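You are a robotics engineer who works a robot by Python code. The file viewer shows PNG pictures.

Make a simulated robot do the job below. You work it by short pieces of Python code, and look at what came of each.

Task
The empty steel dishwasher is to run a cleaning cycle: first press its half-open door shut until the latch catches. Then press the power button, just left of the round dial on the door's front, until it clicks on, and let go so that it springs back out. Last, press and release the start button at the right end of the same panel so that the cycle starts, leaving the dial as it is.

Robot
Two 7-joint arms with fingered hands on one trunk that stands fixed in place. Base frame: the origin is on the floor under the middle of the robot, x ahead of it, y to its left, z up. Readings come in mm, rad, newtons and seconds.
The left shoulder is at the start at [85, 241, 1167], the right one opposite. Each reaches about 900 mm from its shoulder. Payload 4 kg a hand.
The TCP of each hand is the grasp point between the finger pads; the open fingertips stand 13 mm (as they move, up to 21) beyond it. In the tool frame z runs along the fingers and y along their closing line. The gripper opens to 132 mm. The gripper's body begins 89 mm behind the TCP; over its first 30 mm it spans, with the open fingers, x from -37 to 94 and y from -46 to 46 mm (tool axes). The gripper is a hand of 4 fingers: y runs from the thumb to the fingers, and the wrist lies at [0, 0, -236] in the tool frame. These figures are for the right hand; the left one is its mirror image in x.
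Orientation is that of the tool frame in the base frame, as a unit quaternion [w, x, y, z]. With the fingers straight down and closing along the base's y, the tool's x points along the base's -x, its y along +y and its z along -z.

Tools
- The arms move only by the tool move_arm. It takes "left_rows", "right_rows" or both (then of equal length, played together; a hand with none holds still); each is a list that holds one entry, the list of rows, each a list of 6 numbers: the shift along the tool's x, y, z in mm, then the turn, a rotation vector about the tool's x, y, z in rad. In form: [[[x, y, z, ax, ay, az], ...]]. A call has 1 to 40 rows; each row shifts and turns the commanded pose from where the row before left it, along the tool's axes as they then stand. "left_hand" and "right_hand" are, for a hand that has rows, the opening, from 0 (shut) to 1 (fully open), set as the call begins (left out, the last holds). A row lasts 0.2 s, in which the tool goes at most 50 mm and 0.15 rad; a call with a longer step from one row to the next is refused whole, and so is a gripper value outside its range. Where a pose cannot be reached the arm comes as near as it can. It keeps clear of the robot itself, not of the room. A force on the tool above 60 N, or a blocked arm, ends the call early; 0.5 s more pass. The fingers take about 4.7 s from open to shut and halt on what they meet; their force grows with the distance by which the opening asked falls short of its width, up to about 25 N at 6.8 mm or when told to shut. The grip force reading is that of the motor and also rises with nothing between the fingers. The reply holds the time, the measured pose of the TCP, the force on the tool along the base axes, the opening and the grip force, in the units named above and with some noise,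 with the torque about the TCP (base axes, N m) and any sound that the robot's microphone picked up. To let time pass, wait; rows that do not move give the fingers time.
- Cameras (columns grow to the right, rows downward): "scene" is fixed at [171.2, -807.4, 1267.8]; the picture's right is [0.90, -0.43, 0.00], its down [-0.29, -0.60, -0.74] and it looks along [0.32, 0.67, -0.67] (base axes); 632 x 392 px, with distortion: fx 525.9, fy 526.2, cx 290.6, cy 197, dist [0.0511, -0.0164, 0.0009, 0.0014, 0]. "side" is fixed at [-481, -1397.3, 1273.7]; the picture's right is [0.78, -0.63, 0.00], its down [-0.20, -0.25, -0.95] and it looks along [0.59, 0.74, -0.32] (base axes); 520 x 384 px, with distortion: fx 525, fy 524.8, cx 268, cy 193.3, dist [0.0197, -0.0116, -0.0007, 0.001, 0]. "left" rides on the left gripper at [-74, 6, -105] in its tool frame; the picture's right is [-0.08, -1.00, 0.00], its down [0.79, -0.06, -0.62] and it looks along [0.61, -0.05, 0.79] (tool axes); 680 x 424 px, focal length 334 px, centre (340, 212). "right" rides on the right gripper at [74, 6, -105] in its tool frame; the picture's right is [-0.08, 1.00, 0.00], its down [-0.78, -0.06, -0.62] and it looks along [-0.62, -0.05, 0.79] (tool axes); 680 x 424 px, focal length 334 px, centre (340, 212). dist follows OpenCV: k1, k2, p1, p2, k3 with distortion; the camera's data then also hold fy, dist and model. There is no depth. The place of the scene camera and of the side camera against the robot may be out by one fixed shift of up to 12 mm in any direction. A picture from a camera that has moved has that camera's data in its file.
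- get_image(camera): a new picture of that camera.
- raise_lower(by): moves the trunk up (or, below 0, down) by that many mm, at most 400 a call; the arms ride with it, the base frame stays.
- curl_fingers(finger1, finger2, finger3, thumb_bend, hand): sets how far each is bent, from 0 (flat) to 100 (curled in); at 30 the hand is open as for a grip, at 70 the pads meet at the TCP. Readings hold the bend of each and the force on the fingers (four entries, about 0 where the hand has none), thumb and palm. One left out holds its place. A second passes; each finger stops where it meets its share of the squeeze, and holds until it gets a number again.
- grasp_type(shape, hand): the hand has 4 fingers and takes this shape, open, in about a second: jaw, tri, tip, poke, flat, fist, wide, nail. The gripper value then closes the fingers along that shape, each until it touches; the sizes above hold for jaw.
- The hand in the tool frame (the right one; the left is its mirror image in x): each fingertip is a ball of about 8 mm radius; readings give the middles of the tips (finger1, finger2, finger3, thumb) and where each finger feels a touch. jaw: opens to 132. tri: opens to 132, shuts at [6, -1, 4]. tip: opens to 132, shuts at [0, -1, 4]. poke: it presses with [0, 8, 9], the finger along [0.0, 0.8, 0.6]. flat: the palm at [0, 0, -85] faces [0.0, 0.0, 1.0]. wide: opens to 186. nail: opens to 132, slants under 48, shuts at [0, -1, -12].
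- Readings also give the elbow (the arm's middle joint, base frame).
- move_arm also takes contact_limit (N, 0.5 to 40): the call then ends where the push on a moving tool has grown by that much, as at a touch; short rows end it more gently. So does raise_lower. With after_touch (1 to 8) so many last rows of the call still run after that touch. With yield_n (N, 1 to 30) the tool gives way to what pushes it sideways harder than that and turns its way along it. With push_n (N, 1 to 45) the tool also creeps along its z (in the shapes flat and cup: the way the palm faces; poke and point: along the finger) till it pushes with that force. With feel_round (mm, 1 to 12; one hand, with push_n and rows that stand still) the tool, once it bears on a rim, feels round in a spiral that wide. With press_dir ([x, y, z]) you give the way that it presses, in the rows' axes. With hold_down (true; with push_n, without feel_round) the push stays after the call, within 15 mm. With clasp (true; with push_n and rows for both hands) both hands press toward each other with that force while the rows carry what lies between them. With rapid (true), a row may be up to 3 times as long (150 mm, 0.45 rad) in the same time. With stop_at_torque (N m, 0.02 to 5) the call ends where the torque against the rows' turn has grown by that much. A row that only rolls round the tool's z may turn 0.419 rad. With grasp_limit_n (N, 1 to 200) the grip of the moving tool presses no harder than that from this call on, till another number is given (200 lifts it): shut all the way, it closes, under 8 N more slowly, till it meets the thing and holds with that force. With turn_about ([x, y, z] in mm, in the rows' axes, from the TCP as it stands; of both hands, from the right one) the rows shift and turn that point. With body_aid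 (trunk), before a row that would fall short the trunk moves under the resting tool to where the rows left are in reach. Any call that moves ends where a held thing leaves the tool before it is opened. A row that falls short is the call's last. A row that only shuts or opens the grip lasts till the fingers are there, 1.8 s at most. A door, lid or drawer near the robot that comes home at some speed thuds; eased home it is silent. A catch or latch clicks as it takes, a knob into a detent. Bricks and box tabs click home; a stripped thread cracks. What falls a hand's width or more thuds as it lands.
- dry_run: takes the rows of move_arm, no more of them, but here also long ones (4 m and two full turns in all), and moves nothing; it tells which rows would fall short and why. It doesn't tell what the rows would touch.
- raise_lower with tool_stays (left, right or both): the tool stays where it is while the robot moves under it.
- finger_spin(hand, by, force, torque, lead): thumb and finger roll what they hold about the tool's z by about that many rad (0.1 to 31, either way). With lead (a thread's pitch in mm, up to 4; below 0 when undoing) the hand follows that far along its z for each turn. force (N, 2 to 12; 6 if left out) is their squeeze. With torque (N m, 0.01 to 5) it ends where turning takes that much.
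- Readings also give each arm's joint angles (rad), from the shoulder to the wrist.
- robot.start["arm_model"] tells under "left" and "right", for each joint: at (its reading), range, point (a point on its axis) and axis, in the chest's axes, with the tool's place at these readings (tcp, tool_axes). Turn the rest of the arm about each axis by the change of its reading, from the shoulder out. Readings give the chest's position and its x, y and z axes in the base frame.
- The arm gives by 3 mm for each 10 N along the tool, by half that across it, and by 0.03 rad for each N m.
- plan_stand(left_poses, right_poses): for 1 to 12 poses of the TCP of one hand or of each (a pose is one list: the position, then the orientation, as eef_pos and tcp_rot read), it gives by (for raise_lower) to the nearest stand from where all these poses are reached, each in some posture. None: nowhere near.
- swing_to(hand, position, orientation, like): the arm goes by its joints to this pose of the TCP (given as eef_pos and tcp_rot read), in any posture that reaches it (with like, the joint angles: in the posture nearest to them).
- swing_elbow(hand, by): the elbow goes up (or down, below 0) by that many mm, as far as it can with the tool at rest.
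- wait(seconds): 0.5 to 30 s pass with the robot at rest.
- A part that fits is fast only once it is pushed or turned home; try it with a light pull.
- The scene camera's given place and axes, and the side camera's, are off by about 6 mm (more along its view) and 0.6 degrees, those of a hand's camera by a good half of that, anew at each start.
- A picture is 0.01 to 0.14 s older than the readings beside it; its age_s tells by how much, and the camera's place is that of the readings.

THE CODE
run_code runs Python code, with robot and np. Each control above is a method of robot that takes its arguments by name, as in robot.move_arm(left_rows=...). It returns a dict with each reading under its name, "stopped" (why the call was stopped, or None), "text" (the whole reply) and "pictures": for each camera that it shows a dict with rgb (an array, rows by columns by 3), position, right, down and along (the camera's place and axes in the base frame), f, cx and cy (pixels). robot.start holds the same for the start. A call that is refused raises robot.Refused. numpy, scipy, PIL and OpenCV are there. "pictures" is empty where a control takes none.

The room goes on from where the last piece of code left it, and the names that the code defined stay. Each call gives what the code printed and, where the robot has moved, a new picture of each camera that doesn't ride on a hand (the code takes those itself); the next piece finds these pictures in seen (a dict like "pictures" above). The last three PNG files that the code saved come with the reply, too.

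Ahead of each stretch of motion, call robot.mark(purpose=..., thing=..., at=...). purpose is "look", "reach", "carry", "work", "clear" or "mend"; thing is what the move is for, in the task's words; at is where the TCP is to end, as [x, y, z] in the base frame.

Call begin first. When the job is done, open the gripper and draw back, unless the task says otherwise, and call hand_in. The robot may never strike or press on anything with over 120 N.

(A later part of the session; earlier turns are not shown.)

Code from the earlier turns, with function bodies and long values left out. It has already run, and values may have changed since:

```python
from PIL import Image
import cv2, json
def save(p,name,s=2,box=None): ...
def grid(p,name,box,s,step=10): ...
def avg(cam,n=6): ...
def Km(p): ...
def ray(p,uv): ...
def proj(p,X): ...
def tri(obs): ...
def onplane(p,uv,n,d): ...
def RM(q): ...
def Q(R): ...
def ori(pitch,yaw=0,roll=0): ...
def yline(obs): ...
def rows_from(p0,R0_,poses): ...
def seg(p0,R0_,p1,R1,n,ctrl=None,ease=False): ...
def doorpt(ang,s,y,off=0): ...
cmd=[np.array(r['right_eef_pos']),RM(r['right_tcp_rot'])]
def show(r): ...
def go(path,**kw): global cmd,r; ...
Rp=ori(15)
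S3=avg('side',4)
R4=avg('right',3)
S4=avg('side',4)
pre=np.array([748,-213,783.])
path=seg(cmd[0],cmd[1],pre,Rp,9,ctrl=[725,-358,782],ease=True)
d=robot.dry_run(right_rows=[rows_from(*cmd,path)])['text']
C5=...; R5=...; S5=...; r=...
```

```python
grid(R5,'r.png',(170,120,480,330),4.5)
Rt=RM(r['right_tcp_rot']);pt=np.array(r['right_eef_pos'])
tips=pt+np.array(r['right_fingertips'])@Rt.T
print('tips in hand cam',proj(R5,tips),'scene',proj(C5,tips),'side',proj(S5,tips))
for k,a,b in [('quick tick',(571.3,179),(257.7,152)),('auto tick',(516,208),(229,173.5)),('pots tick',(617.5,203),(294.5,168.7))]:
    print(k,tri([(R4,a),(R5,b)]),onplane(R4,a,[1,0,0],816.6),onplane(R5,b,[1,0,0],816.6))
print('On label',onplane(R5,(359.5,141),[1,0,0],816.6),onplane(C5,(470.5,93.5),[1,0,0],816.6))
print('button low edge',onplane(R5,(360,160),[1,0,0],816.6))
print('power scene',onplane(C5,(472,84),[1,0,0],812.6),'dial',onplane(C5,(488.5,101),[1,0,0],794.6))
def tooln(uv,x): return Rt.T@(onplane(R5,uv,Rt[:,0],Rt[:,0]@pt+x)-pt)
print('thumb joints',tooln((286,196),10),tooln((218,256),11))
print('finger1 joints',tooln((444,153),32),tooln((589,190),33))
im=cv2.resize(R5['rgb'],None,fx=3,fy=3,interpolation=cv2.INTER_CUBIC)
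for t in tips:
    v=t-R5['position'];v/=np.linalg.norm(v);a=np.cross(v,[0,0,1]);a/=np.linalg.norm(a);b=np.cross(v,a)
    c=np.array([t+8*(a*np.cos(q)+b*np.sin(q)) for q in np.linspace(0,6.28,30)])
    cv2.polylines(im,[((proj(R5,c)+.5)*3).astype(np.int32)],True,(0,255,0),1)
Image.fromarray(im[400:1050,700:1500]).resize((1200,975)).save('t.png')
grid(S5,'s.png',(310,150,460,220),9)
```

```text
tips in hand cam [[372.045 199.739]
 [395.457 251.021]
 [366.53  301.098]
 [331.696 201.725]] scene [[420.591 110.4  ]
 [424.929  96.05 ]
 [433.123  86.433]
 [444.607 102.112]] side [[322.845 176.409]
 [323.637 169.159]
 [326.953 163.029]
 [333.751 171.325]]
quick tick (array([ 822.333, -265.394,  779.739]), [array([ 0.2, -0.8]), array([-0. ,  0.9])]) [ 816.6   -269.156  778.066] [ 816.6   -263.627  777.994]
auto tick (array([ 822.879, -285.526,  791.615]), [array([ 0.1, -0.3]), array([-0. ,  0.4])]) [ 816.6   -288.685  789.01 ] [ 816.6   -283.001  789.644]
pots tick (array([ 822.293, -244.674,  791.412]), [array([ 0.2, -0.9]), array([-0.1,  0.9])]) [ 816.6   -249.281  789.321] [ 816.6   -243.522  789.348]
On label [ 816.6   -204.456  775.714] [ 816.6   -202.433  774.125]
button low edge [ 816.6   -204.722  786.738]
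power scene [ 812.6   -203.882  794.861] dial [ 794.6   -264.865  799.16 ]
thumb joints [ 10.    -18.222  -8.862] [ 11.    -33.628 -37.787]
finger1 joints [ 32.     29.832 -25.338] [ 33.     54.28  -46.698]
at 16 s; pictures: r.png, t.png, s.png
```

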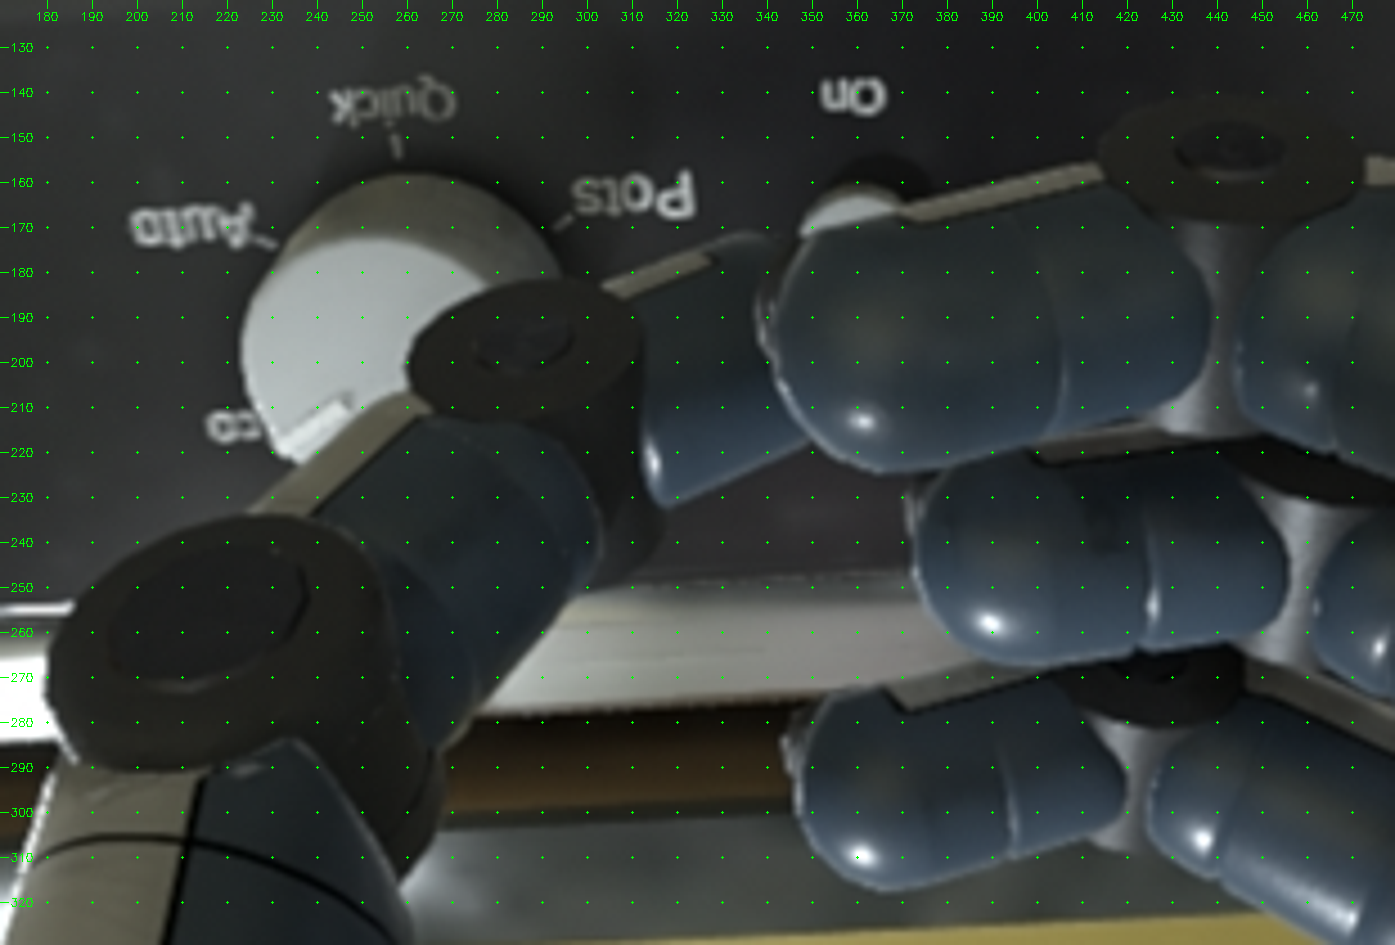

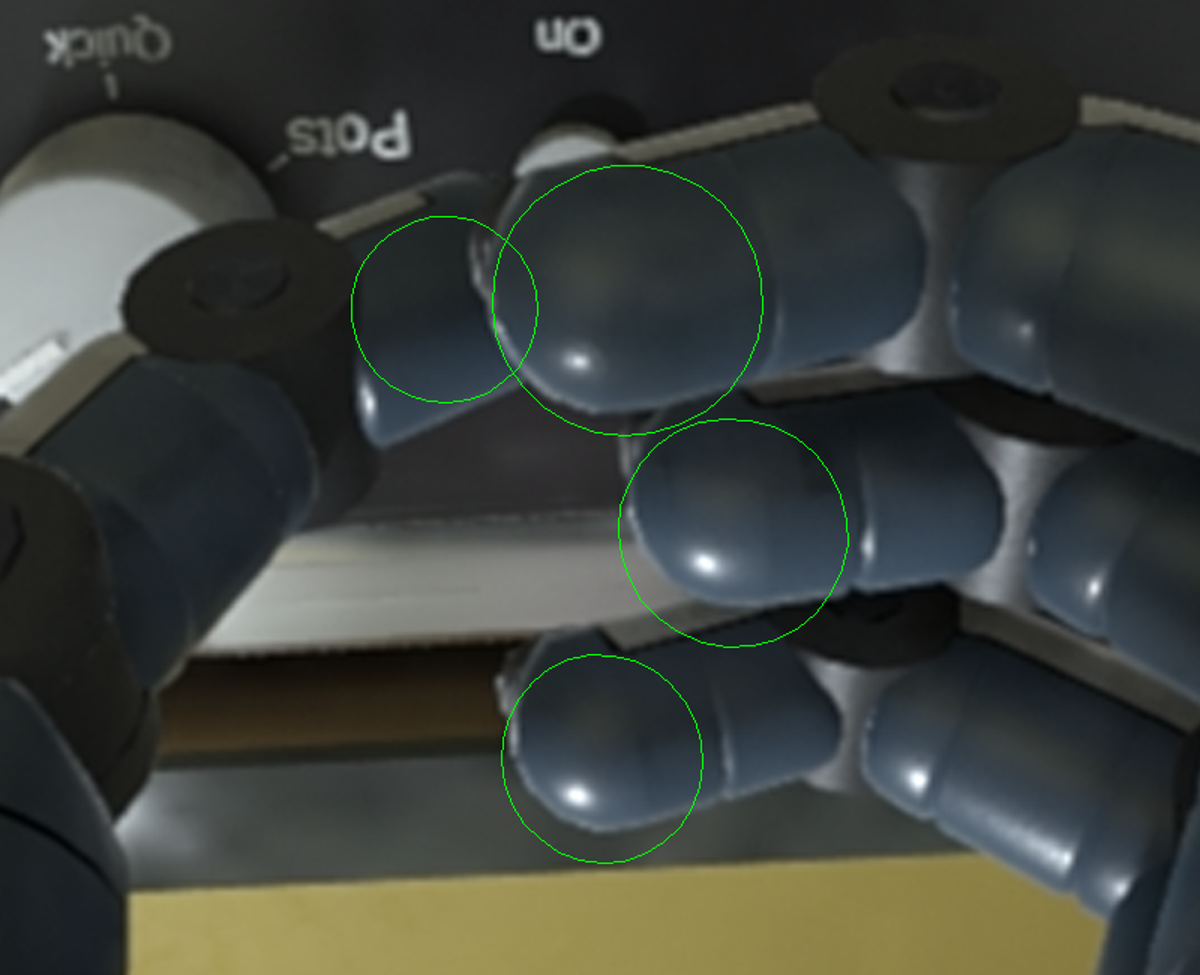

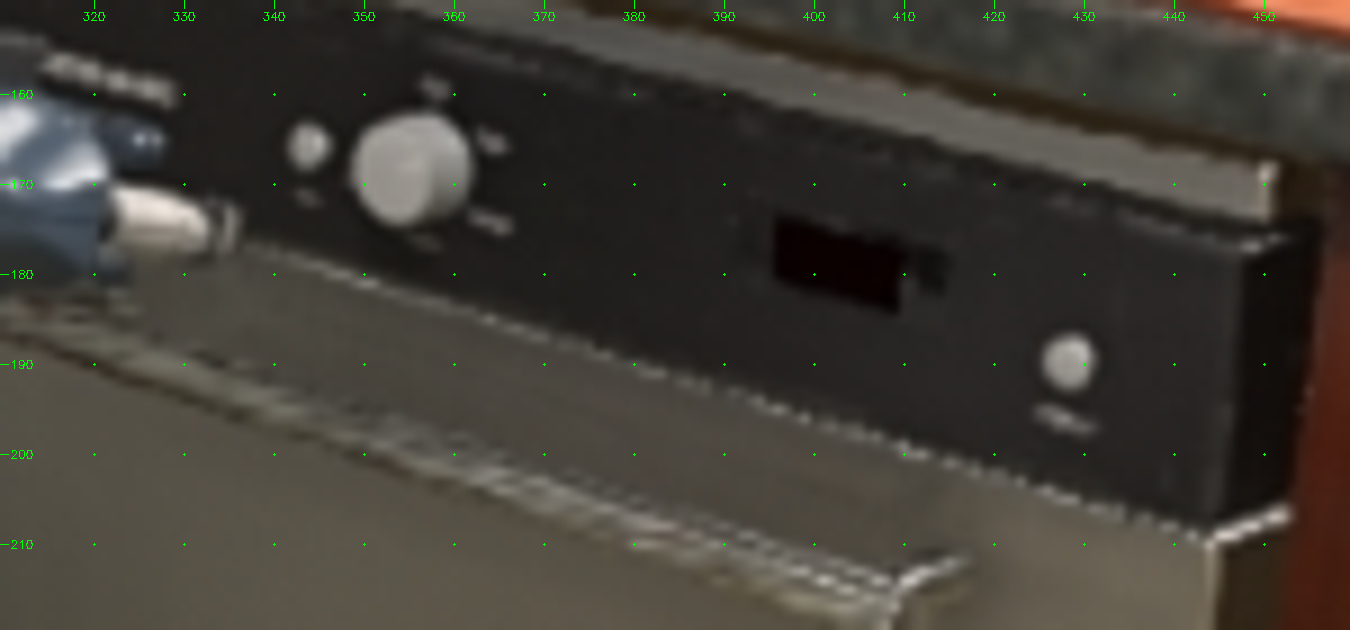

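```python
ball=np.array([0,1.9,3.7])
def tcp_for(face,R,gap): return np.array(face,float)-np.array([8.5+gap,0,0])-R@ball
Rb=ori(14,-12)
PW=np.array([816,-204.5,797.])
pre=tcp_for(PW,Rb,10)
path=seg(cmd[0],cmd[1],pre,Rb,5,ease=True)
d=robot.dry_run(right_rows=[rows_from(*cmd,path+[(tcp_for(PW,Rb,-12),Rb)])])['text'];print(d,pre)
if d.startswith('every'):
    robot.mark(purpose='reach',thing='power button',at=[float(v) for v in pre])
    go(path)
    R6=avg('right',4);save(R6,'r.png',2)
    S6=avg('side',4);C6=avg('scene',4)
    grid(C6,'c.png',(420,50,530,130),10)
    b=np.array(r['right_eef_pos'])+RM(r['right_tcp_rot'])@ball;print('ball',b,proj(C6,b),proj(R6,b),proj(R6,[822.4,-204.3,777.5]))
```

```text
every row is in reach
right fingertips at the last pose, as now bent (base frame): [[781.0, -189.0, 782.0], [792.0, -183.0, 804.0], [793.0, -194.0, 826.0], [814.0, -209.0, 797.0]] [ 793.593 -205.612  797.895]
stopped None
time_s 17.1
right_eef_pos [793.5, -206.6, 795.9]
right_tcp_rot [0.612, 0.084, 0.784, -0.063]
right_wrist_force [0.1, 0.3, 0.5]
right_wrist_torque [-0.01, -0.02, -0.03]
right_bend [81.0, 80.0, 80.0, 35.0]
right_finger forces [0.1, 0.0, 0.1, 0.0, 0.0, 0.0]
right_fingertips [[23.3, 10.9, -32.8], [0.3, 12.8, -33.2], [-22.7, 11.2, -32.4], [0.4, 0.2, 2.9]]
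right_joint angles [1.7, -0.136, 0.049, 1.176, 0.422, 0.979, -1.775]
right_elbow [424.6, -192.6, 1136.0]
left_eef_pos [457.5, -48.8, 917.4]
chest position [64.1, 0.4, 1171.0]
>> right joints allow a turn about the tool's z of: [6.283, -0.698]
ball [ 797.407 -205.488  795.008] [465.59   86.337] [347.306 188.403] [359.058 130.731]
at 17 s; pictures: scene, side, r.png, c.png
```

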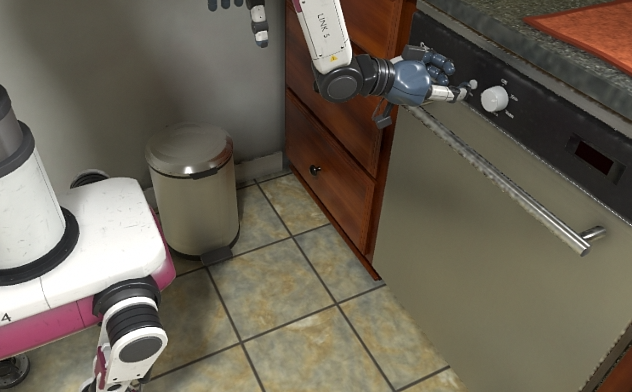

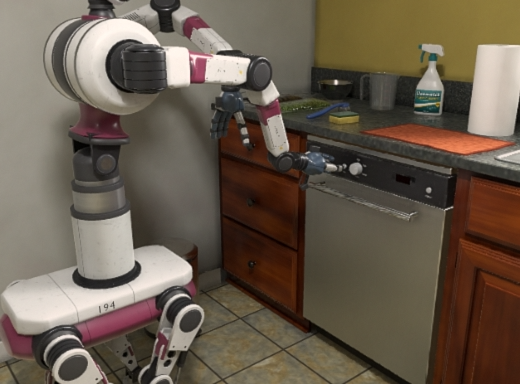

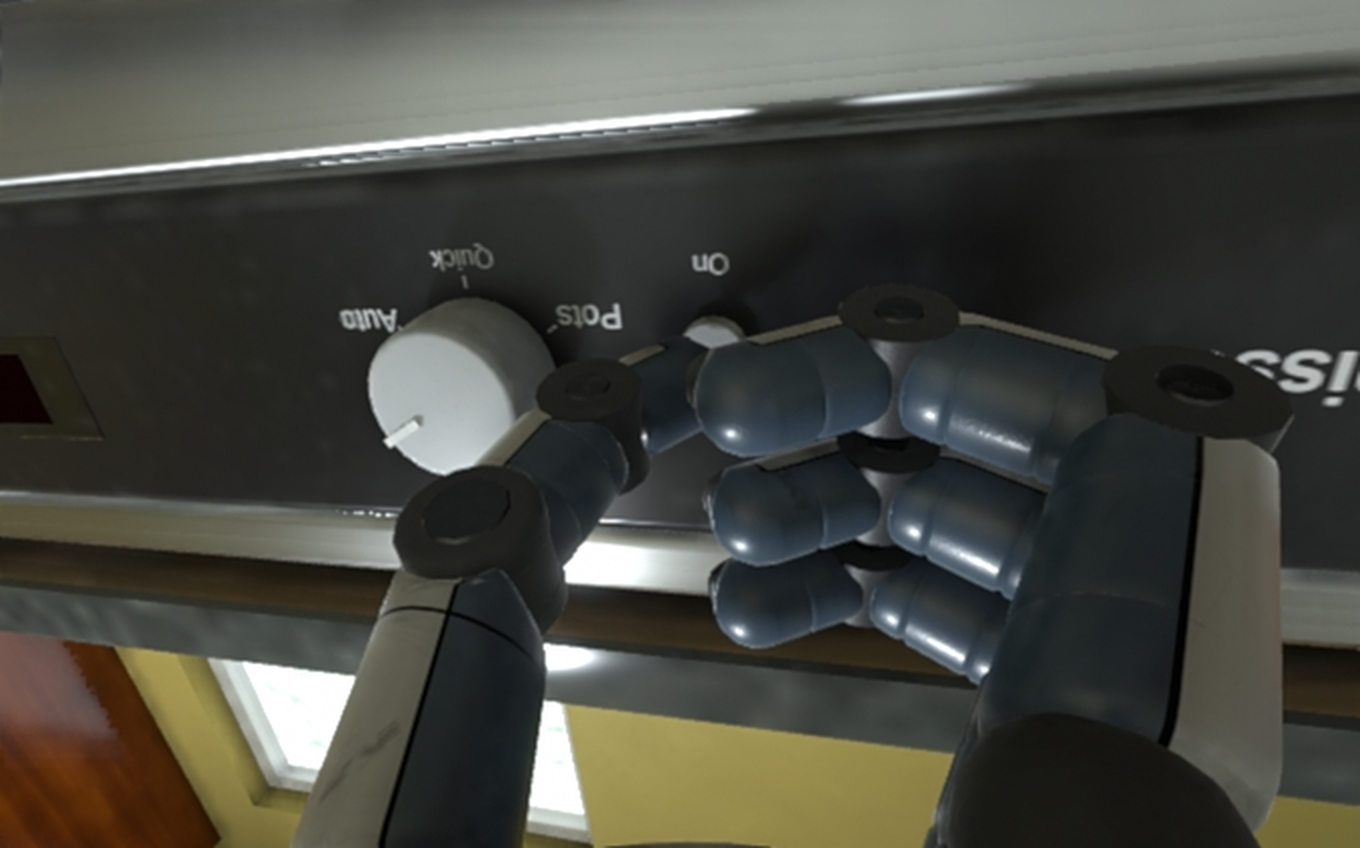

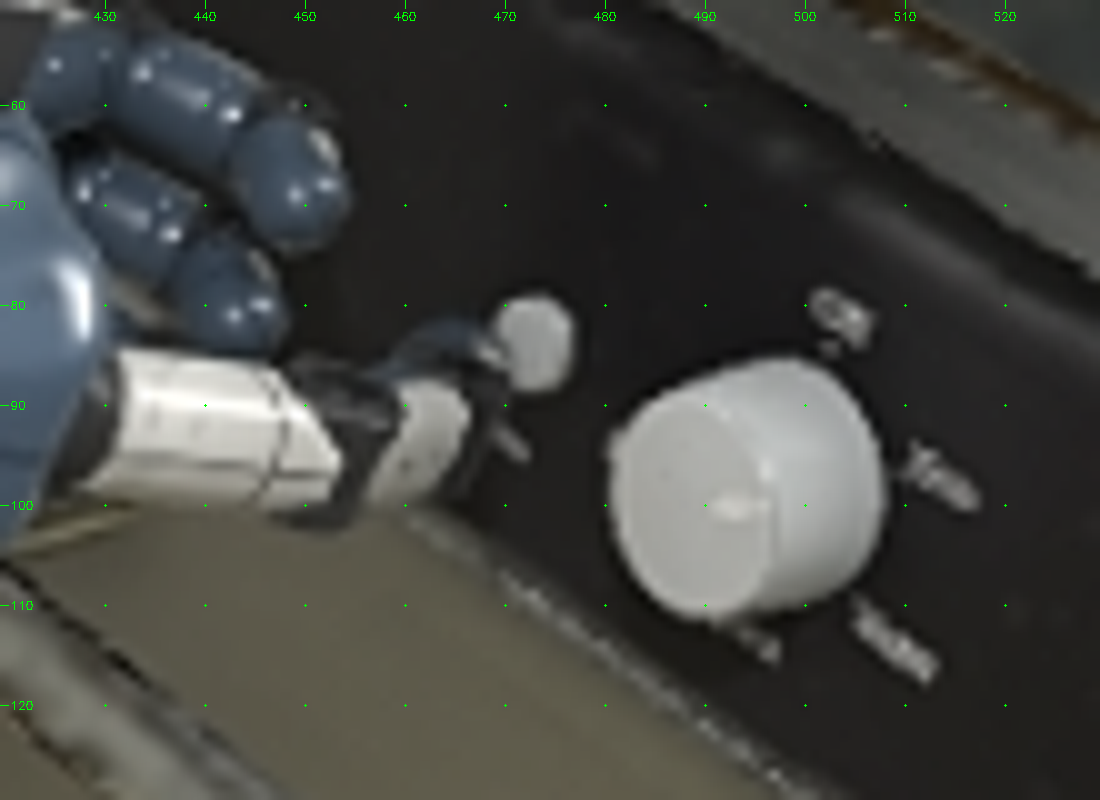

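```python
base=cmd[0].copy()+[0,0.7,1.5]
path=[(base+[dx,0,0],Rb) for dx in [4,8,10,12,13.5,15,16.5,18,19.5,21,22.5,24]]
robot.mark(purpose='work',thing='power button',at=[float(v) for v in base+[15,0,0]])
go(path,contact_limit=10)
R7=robot.get_image(camera='right')['pictures']['right'];C7=robot.get_image(camera='scene')['pictures']['scene']
if 'click' in r['text']:
    back=base+[-12,0,0]
    robot.mark(purpose='clear',thing='power button',at=[float(v) for v in back])
    go(seg(cmd[0],cmd[1],back,Rb,3))
    R8=avg('right',4);save(R8,'r2.png',2)
save(R7,'r.png',2);grid(C7,'c.png',(420,50,530,130),10)
```

```text
stopped stopped in row 6 (right hand): the force on the tool changed by as much as was asked; the commanded pose now lies on the row's line, as far along as the tool got
time_s 18.9
right_eef_pos [799.4, -204.5, 797.8]
right_tcp_rot [0.612, 0.084, 0.784, -0.064]
right_wrist_force [-4.0, -0.8, -0.2]
right_wrist_torque [0.0, -0.01, -0.02]
right_bend [81.0, 80.0, 80.0, 34.0]
right_finger forces [0.0, 0.0, 0.0, 0.0, 4.4, 0.0]
right_fingertips [[23.3, 10.9, -32.8], [0.4, 11.1, -32.5], [-22.7, 11.2, -32.4], [-0.6, -0.2, 3.5]]
right_joint angles [1.686, -0.138, 0.047, 1.133, 0.431, 0.953, -1.791]
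right_elbow [421.9, -192.2, 1129.8]
left_eef_pos [457.2, -49.0, 917.7]
chest position [63.7, -0.0, 1171.1]
>> right_touch: [-, -, -, [-6.3, 3.0, 14.9]]
>> right joints allow a turn about the tool's z of: [6.283, -0.698]
>> heard: click
>> stopped in row 6 (right hand): the force on the tool changed by as much as was asked; the commanded pose now lies on the row's line, as far along as the tool got
stopped None
time_s 19.9
right_eef_pos [784.2, -206.2, 801.0]
right_tcp_rot [0.61, 0.081, 0.786, -0.066]
right_wrist_force [-0.2, -0.3, 1.1]
right_wrist_torque [-0.01, 0.01, 0.03]
right_bend [81.0, 80.0, 80.0, 34.0]
right_finger forces [0.0, 0.0, 0.0, 0.0, 0.1, 0.0]
right_fingertips [[23.3, 10.9, -32.8], [0.4, 11.1, -32.5], [-22.7, 11.2, -32.4], [0.5, 0.2, 3.5]]
right_joint angles [1.724, -0.145, 0.045, 1.234, 0.424, 1.005, -1.766]
right_elbow [424.5, -189.2, 1146.1]
left_eef_pos [457.4, -48.9, 917.5]
chest position [63.9, 0.2, 1171.1]
>> right joints allow a turn about the tool's z of: [6.283, -0.524]
at 20 s; pictures: scene, side, r2.png, r.png, c.png
```

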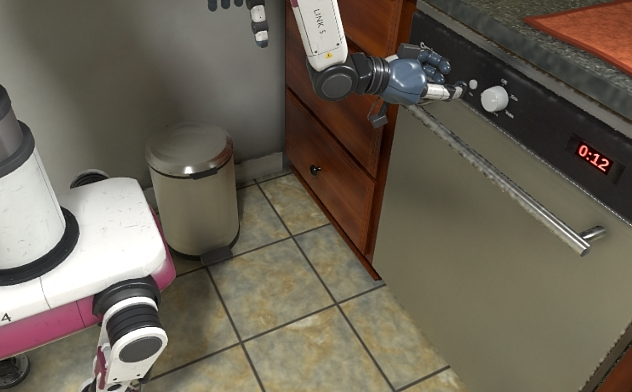

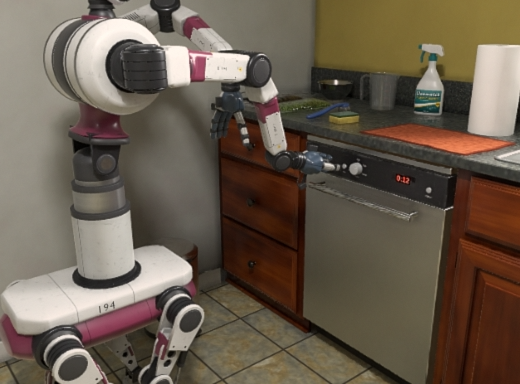

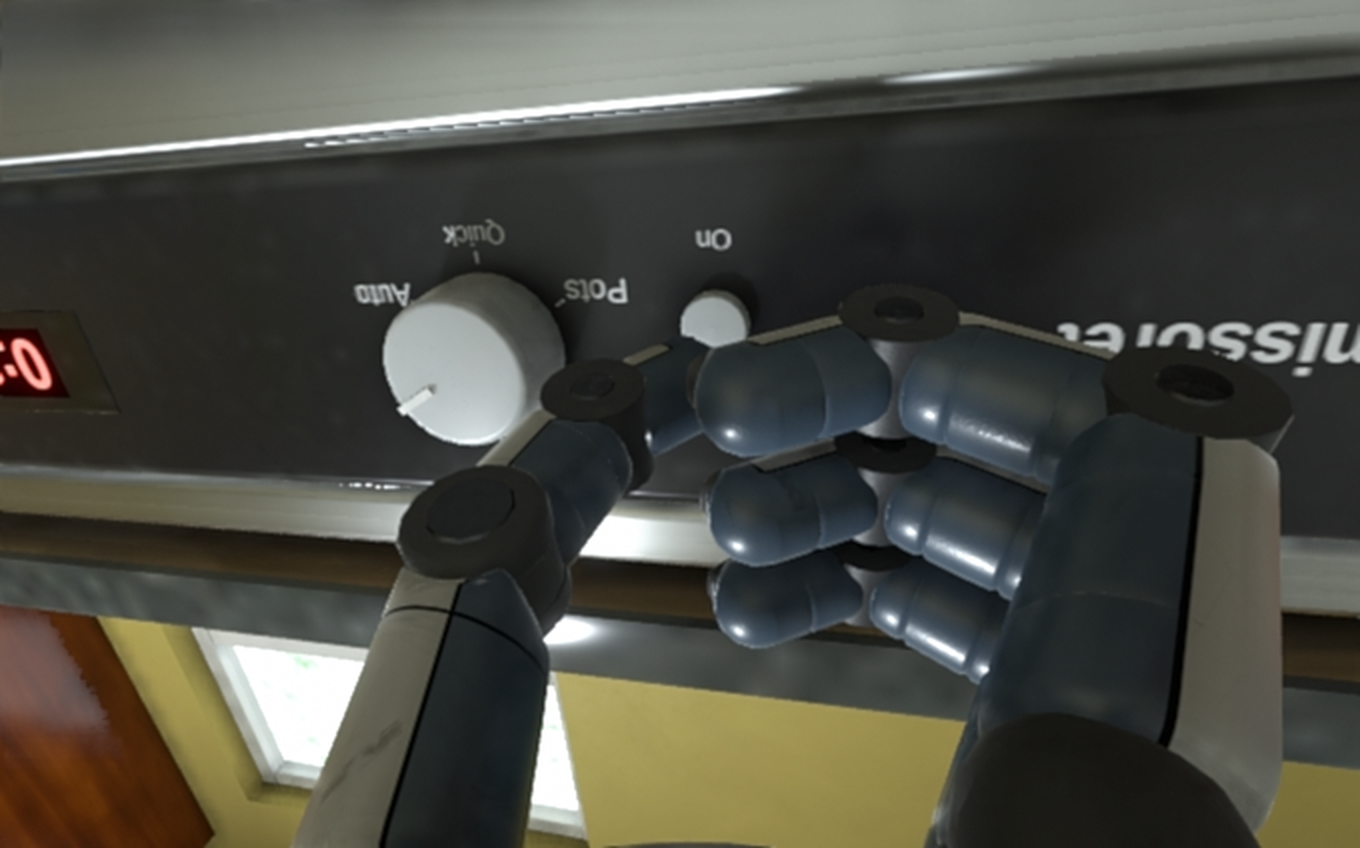

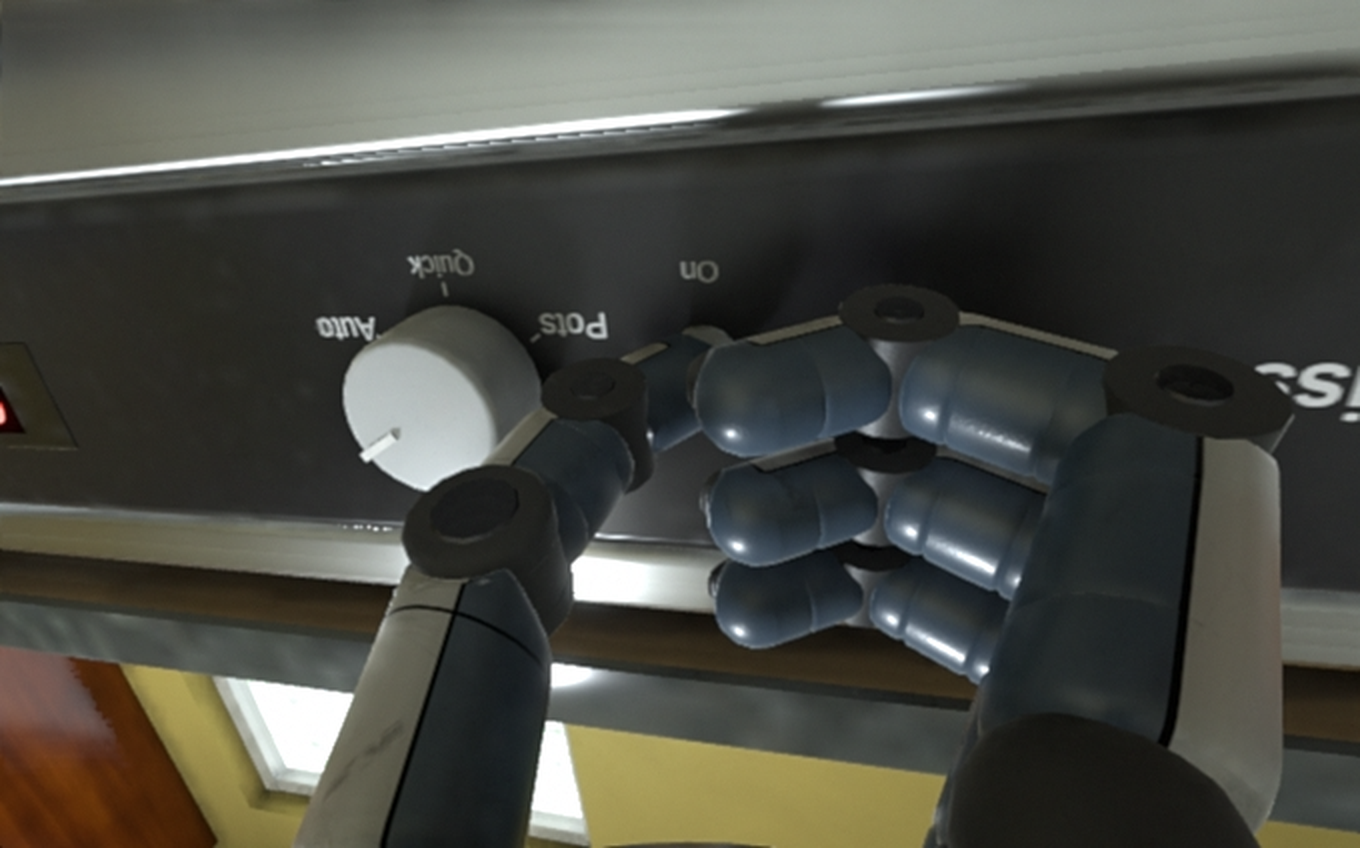

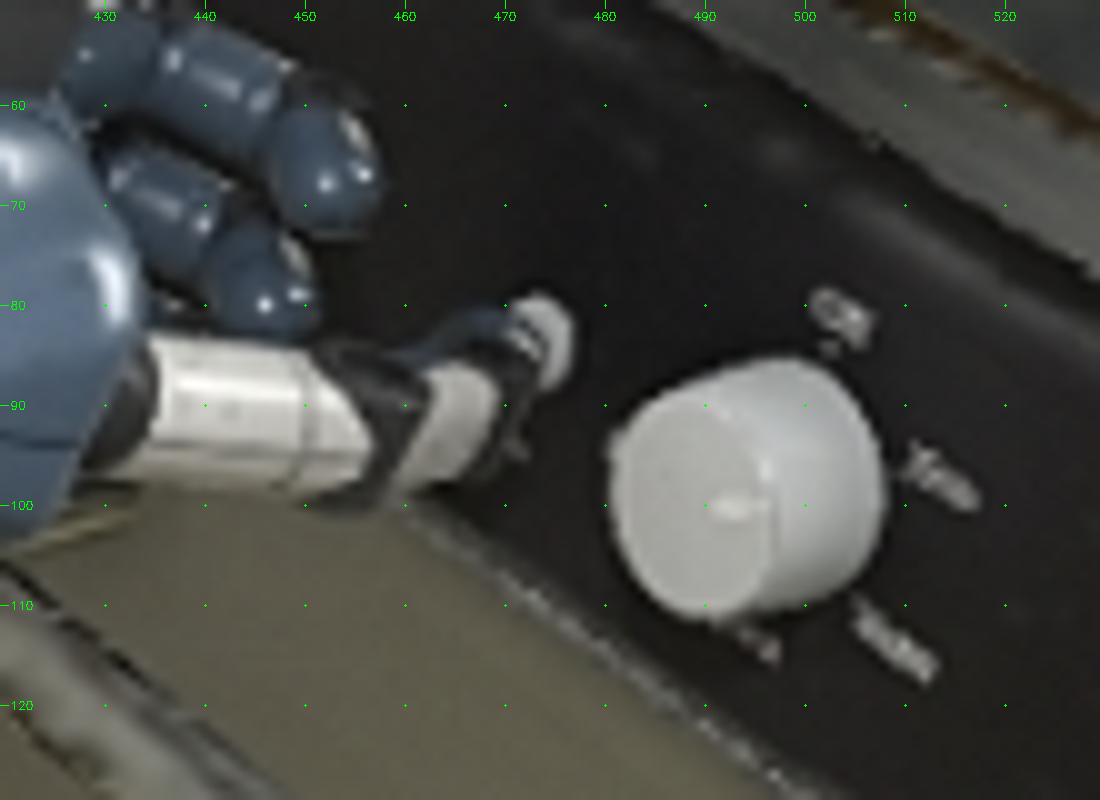

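```python
a=onplane(S5,(343.4,165.7),[1,0,0],816);b=onplane(S5,(428.1,189.8),[1,0,0],816);print(a,b,b-a)
print('power by hand cam',onplane(R8,(356.5,163),[1,0,0],818))
ST=np.array([816,-543,797.])
for pch,yw in [(14,-12),(14,-16),(14,-20),(12,-20)]:
    Rs=ori(pch,yw)
    pre=tcp_for(ST,Rs,24)
    path=seg(cmd[0],cmd[1],pre,Rs,13,ctrl=[725,-240,799],ease=True)
    print(pch,yw,np.linalg.norm(np.array(rows_from(*cmd,path))[:,:3],axis=1).max(),robot.dry_run(right_rows=[rows_from(*cmd,path+[(tcp_for(ST,Rs,-14),Rs)])])['text'])
```

```text
[ 816.    -194.949  786.612] [ 816.    -537.577  786.757] [   0.    -342.627    0.145]
power by hand cam [ 818.    -206.65   797.145]
14 -12 41.10712254011951 every row is in reach
right fingertips at the last pose, as now bent (base frame): [[787.0, -527.0, 785.0], [792.0, -528.0, 807.0], [798.0, -529.0, 830.0], [824.0, -546.0, 799.0]]
14 -16 41.07058360765583 every row is in reach
right fingertips at the last pose, as now bent (base frame): [[788.0, -524.0, 785.0], [793.0, -526.0, 807.0], [799.0, -527.0, 830.0], [824.0, -546.0, 799.0]]
14 -20 41.033822381113644 every row is in reach
right fingertips at the last pose, as now bent (base frame): [[789.0, -522.0, 785.0], [795.0, -524.0, 807.0], [800.0, -526.0, 830.0], [824.0, -546.0, 798.0]]
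12 -20 41.03218123344468 every row is in reach
right fingertips at the last pose, as now bent (base frame): [[790.0, -522.0, 784.0], [794.0, -524.0, 806.0], [799.0, -525.0, 829.0], [824.0, -546.0, 799.0]]
at 20 s; pictures: scene, side
```

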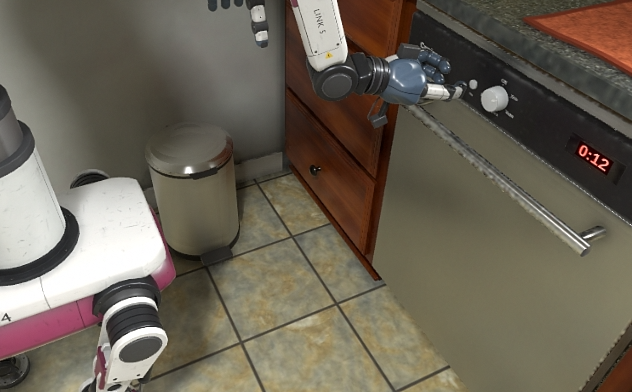

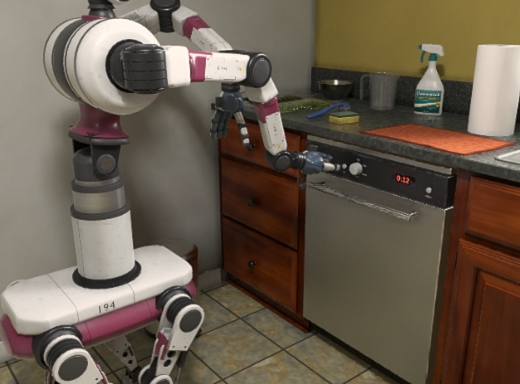

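```python
Rs=ori(14,-16);ST=np.array([816,-544,798.])
pre=tcp_for(ST,Rs,24)
path=seg(cmd[0],cmd[1],pre,Rs,13,ctrl=[725,-240,799],ease=True)
robot.mark(purpose='reach',thing='start button',at=[float(v) for v in pre])
go(path)
R9=avg('right',5);save(R9,'r.png',2);grid(R9,'r2.png',(300,95,420,205),8);grid(R8,'r3.png',(300,95,420,205),8)
```

```text
stopped None
time_s 22.9
right_eef_pos [781.9, -545.2, 801.5]
right_tcp_rot [0.609, 0.107, 0.782, -0.085]
right_wrist_force [-1.8, 0.6, -0.5]
right_wrist_torque [0.01, 0.03, 0.01]
right_bend [81.0, 80.0, 80.0, 34.0]
right_finger forces [0.1, 0.0, 0.1, 0.0, 0.0, 0.0]
right_fingertips [[23.3, 10.9, -32.8], [0.4, 11.1, -32.5], [-22.7, 11.2, -32.4], [0.5, 0.2, 3.5]]
right_joint angles [1.607, 0.363, -0.178, 0.932, -0.166, 0.801, -1.271]
right_elbow [399.1, -365.8, 1109.6]
left_eef_pos [457.7, -48.9, 917.3]
chest position [63.6, 0.4, 1172.1]
>> right joints allow a turn about the tool's z of: [6.109, -3.491]
at 23 s; pictures: scene, side, r.png, r2.png, r3.png
```

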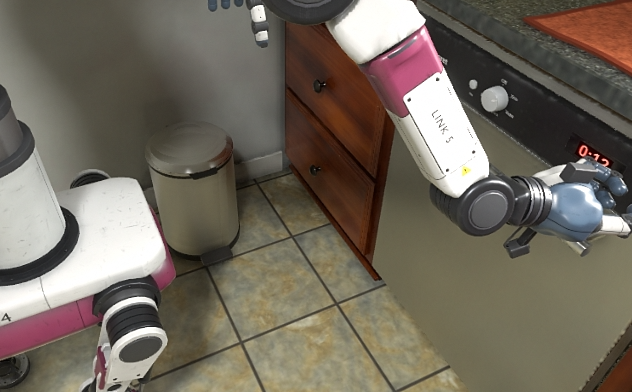

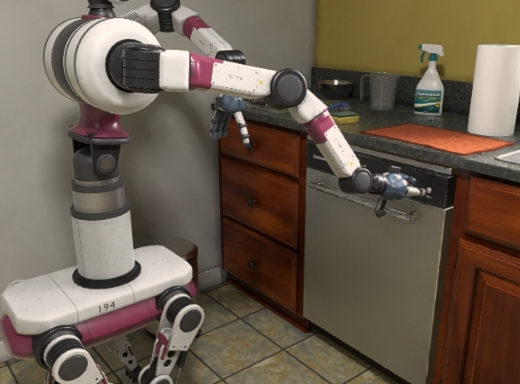

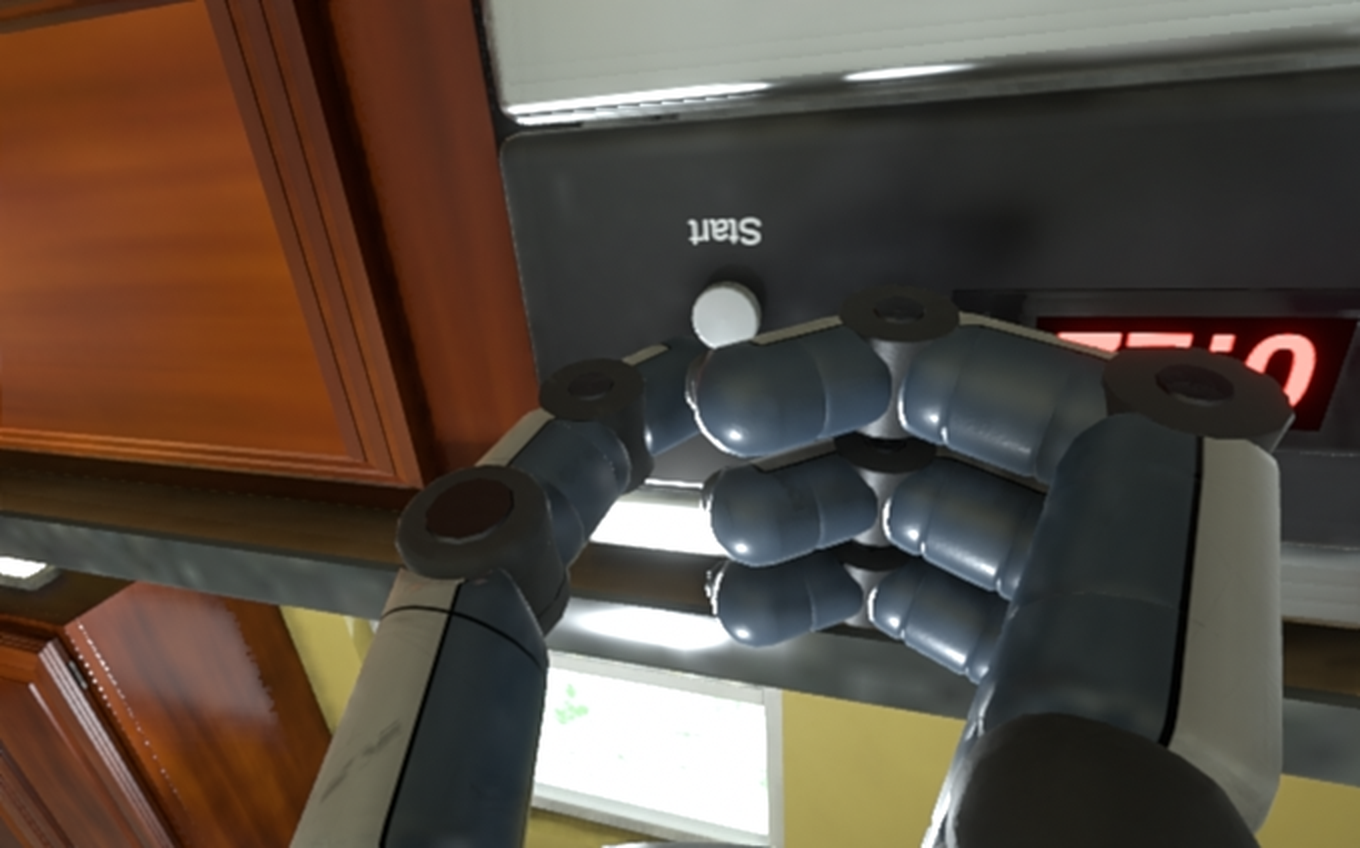

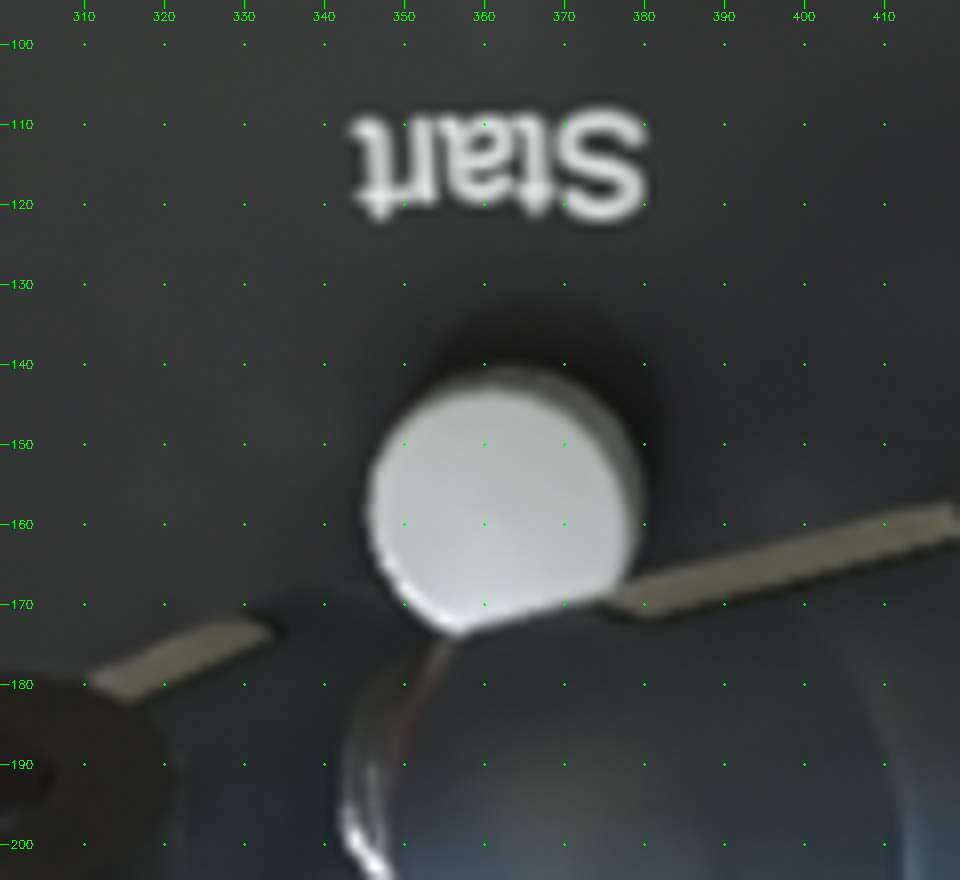

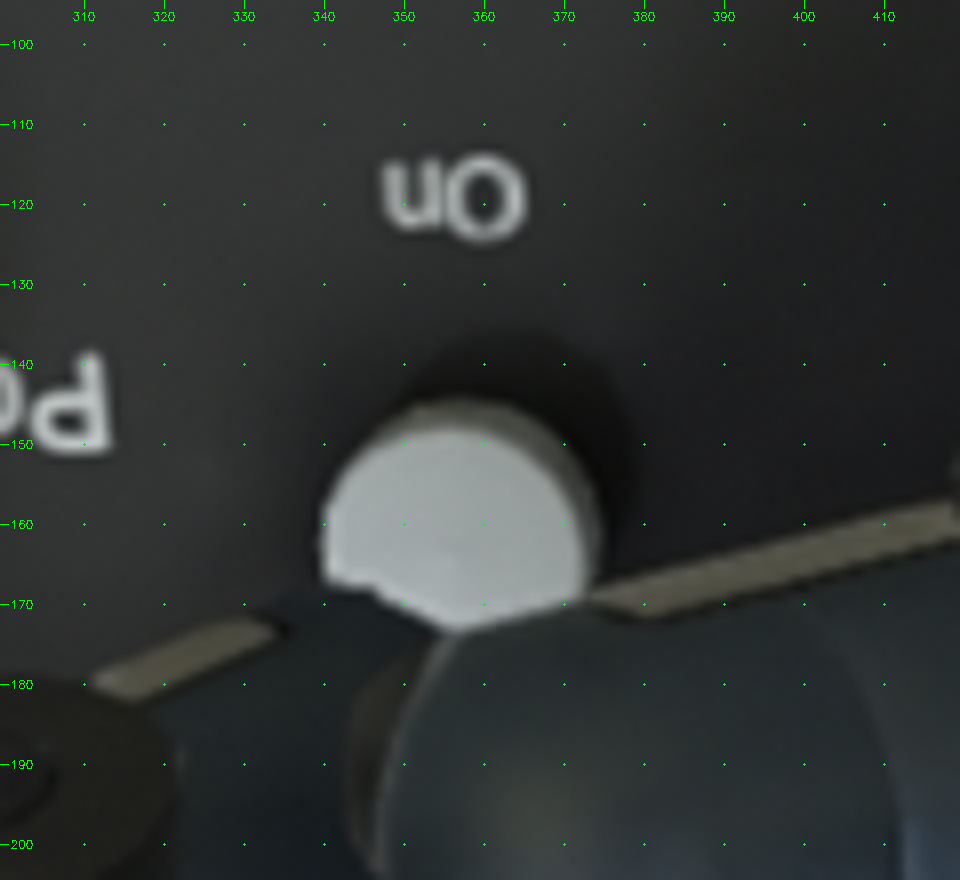

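```python
pw=onplane(R8,(356,164),[1,0,0],818);sb=onplane(R9,(361.5,159),[1,0,0],818);print(pw,sb)
cmd[0]=np.array(r['right_eef_pos'])
tgt=np.array([799.4,-204.5,797.8])+(sb-pw)+[0,0,-1.5];print(tgt)
path=[(np.array([787.5,tgt[1],tgt[2]+1]),Rs)]+[(np.array([x,tgt[1],tgt[2]]),Rs) for x in [792.5,796,799,801.5,803.5,805.5,807,808.5,810,811.5,813,814.5]]
robot.mark(purpose='work',thing='start button',at=[float(v) for v in tgt+[3,0,0]])
go(path,contact_limit=10)
R10=robot.get_image(camera='right')['pictures']['right']
if 'click' in r['text']:
    back=tgt+[-25,0,0]
    robot.mark(purpose='clear',thing='start button',at=[float(v) for v in back])
    go(seg(cmd[0],cmd[1],back,Rs,3))
    R11=avg('right',4);save(R11,'r2.png',2)
save(R10,'r.png',2)
```

```text
[ 818.    -206.914  797.628] [ 818.    -546.153  796.399]
[ 799.4   -543.739  795.071]
stopped stopped in row 8 (right hand): the force on the tool changed by as much as was asked; the commanded pose now lies on the row's line, as far along as the tool got
time_s 25.1
right_eef_pos [800.1, -546.2, 794.6]
right_tcp_rot [0.609, 0.108, 0.781, -0.085]
right_wrist_force [-3.7, -0.5, 0.3]
right_wrist_torque [-0.02, 0.01, 0.01]
right_bend [81.0, 80.0, 80.0, 34.0]
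right_finger forces [0.0, 0.1, 0.0, 0.1, 3.9, 0.1]
right_fingertips [[23.3, 10.9, -32.8], [0.4, 11.1, -32.5], [-22.7, 11.2, -32.4], [1.1, 1.7, 3.5]]
right_joint angles [1.515, 0.354, -0.161, 0.744, -0.15, 0.698, -1.251]
right_elbow [393.0, -367.8, 1078.6]
left_eef_pos [457.1, -48.9, 917.7]
chest position [64.1, -0.9, 1171.0]
>> right_touch: [-, -, -, [-5.5, 2.9, 15.2]]
>> right joints allow a turn about the tool's z of: [5.934, -3.316]
>> heard: click
>> stopped in row 8 (right hand): the force on the tool changed by as much as was asked; the commanded pose now lies on the row's line, as far along as the tool got
stopped None
time_s 26.2
right_eef_pos [777.8, -543.0, 794.7]
right_tcp_rot [0.609, 0.11, 0.78, -0.088]
right_wrist_force [-0.1, 0.1, -0.5]
right_wrist_torque [-0.01, -0.01, -0.01]
right_bend [81.0, 80.0, 80.0, 34.0]
right_finger forces [0.1, 0.0, 0.0, 0.0, 0.0, 0.0]
right_fingertips [[23.3, 10.9, -32.8], [0.4, 11.1, -32.5], [-22.7, 11.2, -32.4], [-0.3, 0.3, 2.3]]
right_joint angles [1.593, 0.353, -0.18, 0.935, -0.134, 0.813, -1.283]
right_elbow [403.3, -362.6, 1104.7]
left_eef_pos [457.5, -49.0, 917.4]
chest position [64.6, -1.0, 1171.0]
>> right joints allow a turn about the tool's z of: [6.109, -3.491]
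at 26 s; pictures: scene, side, r2.png, r.png
```

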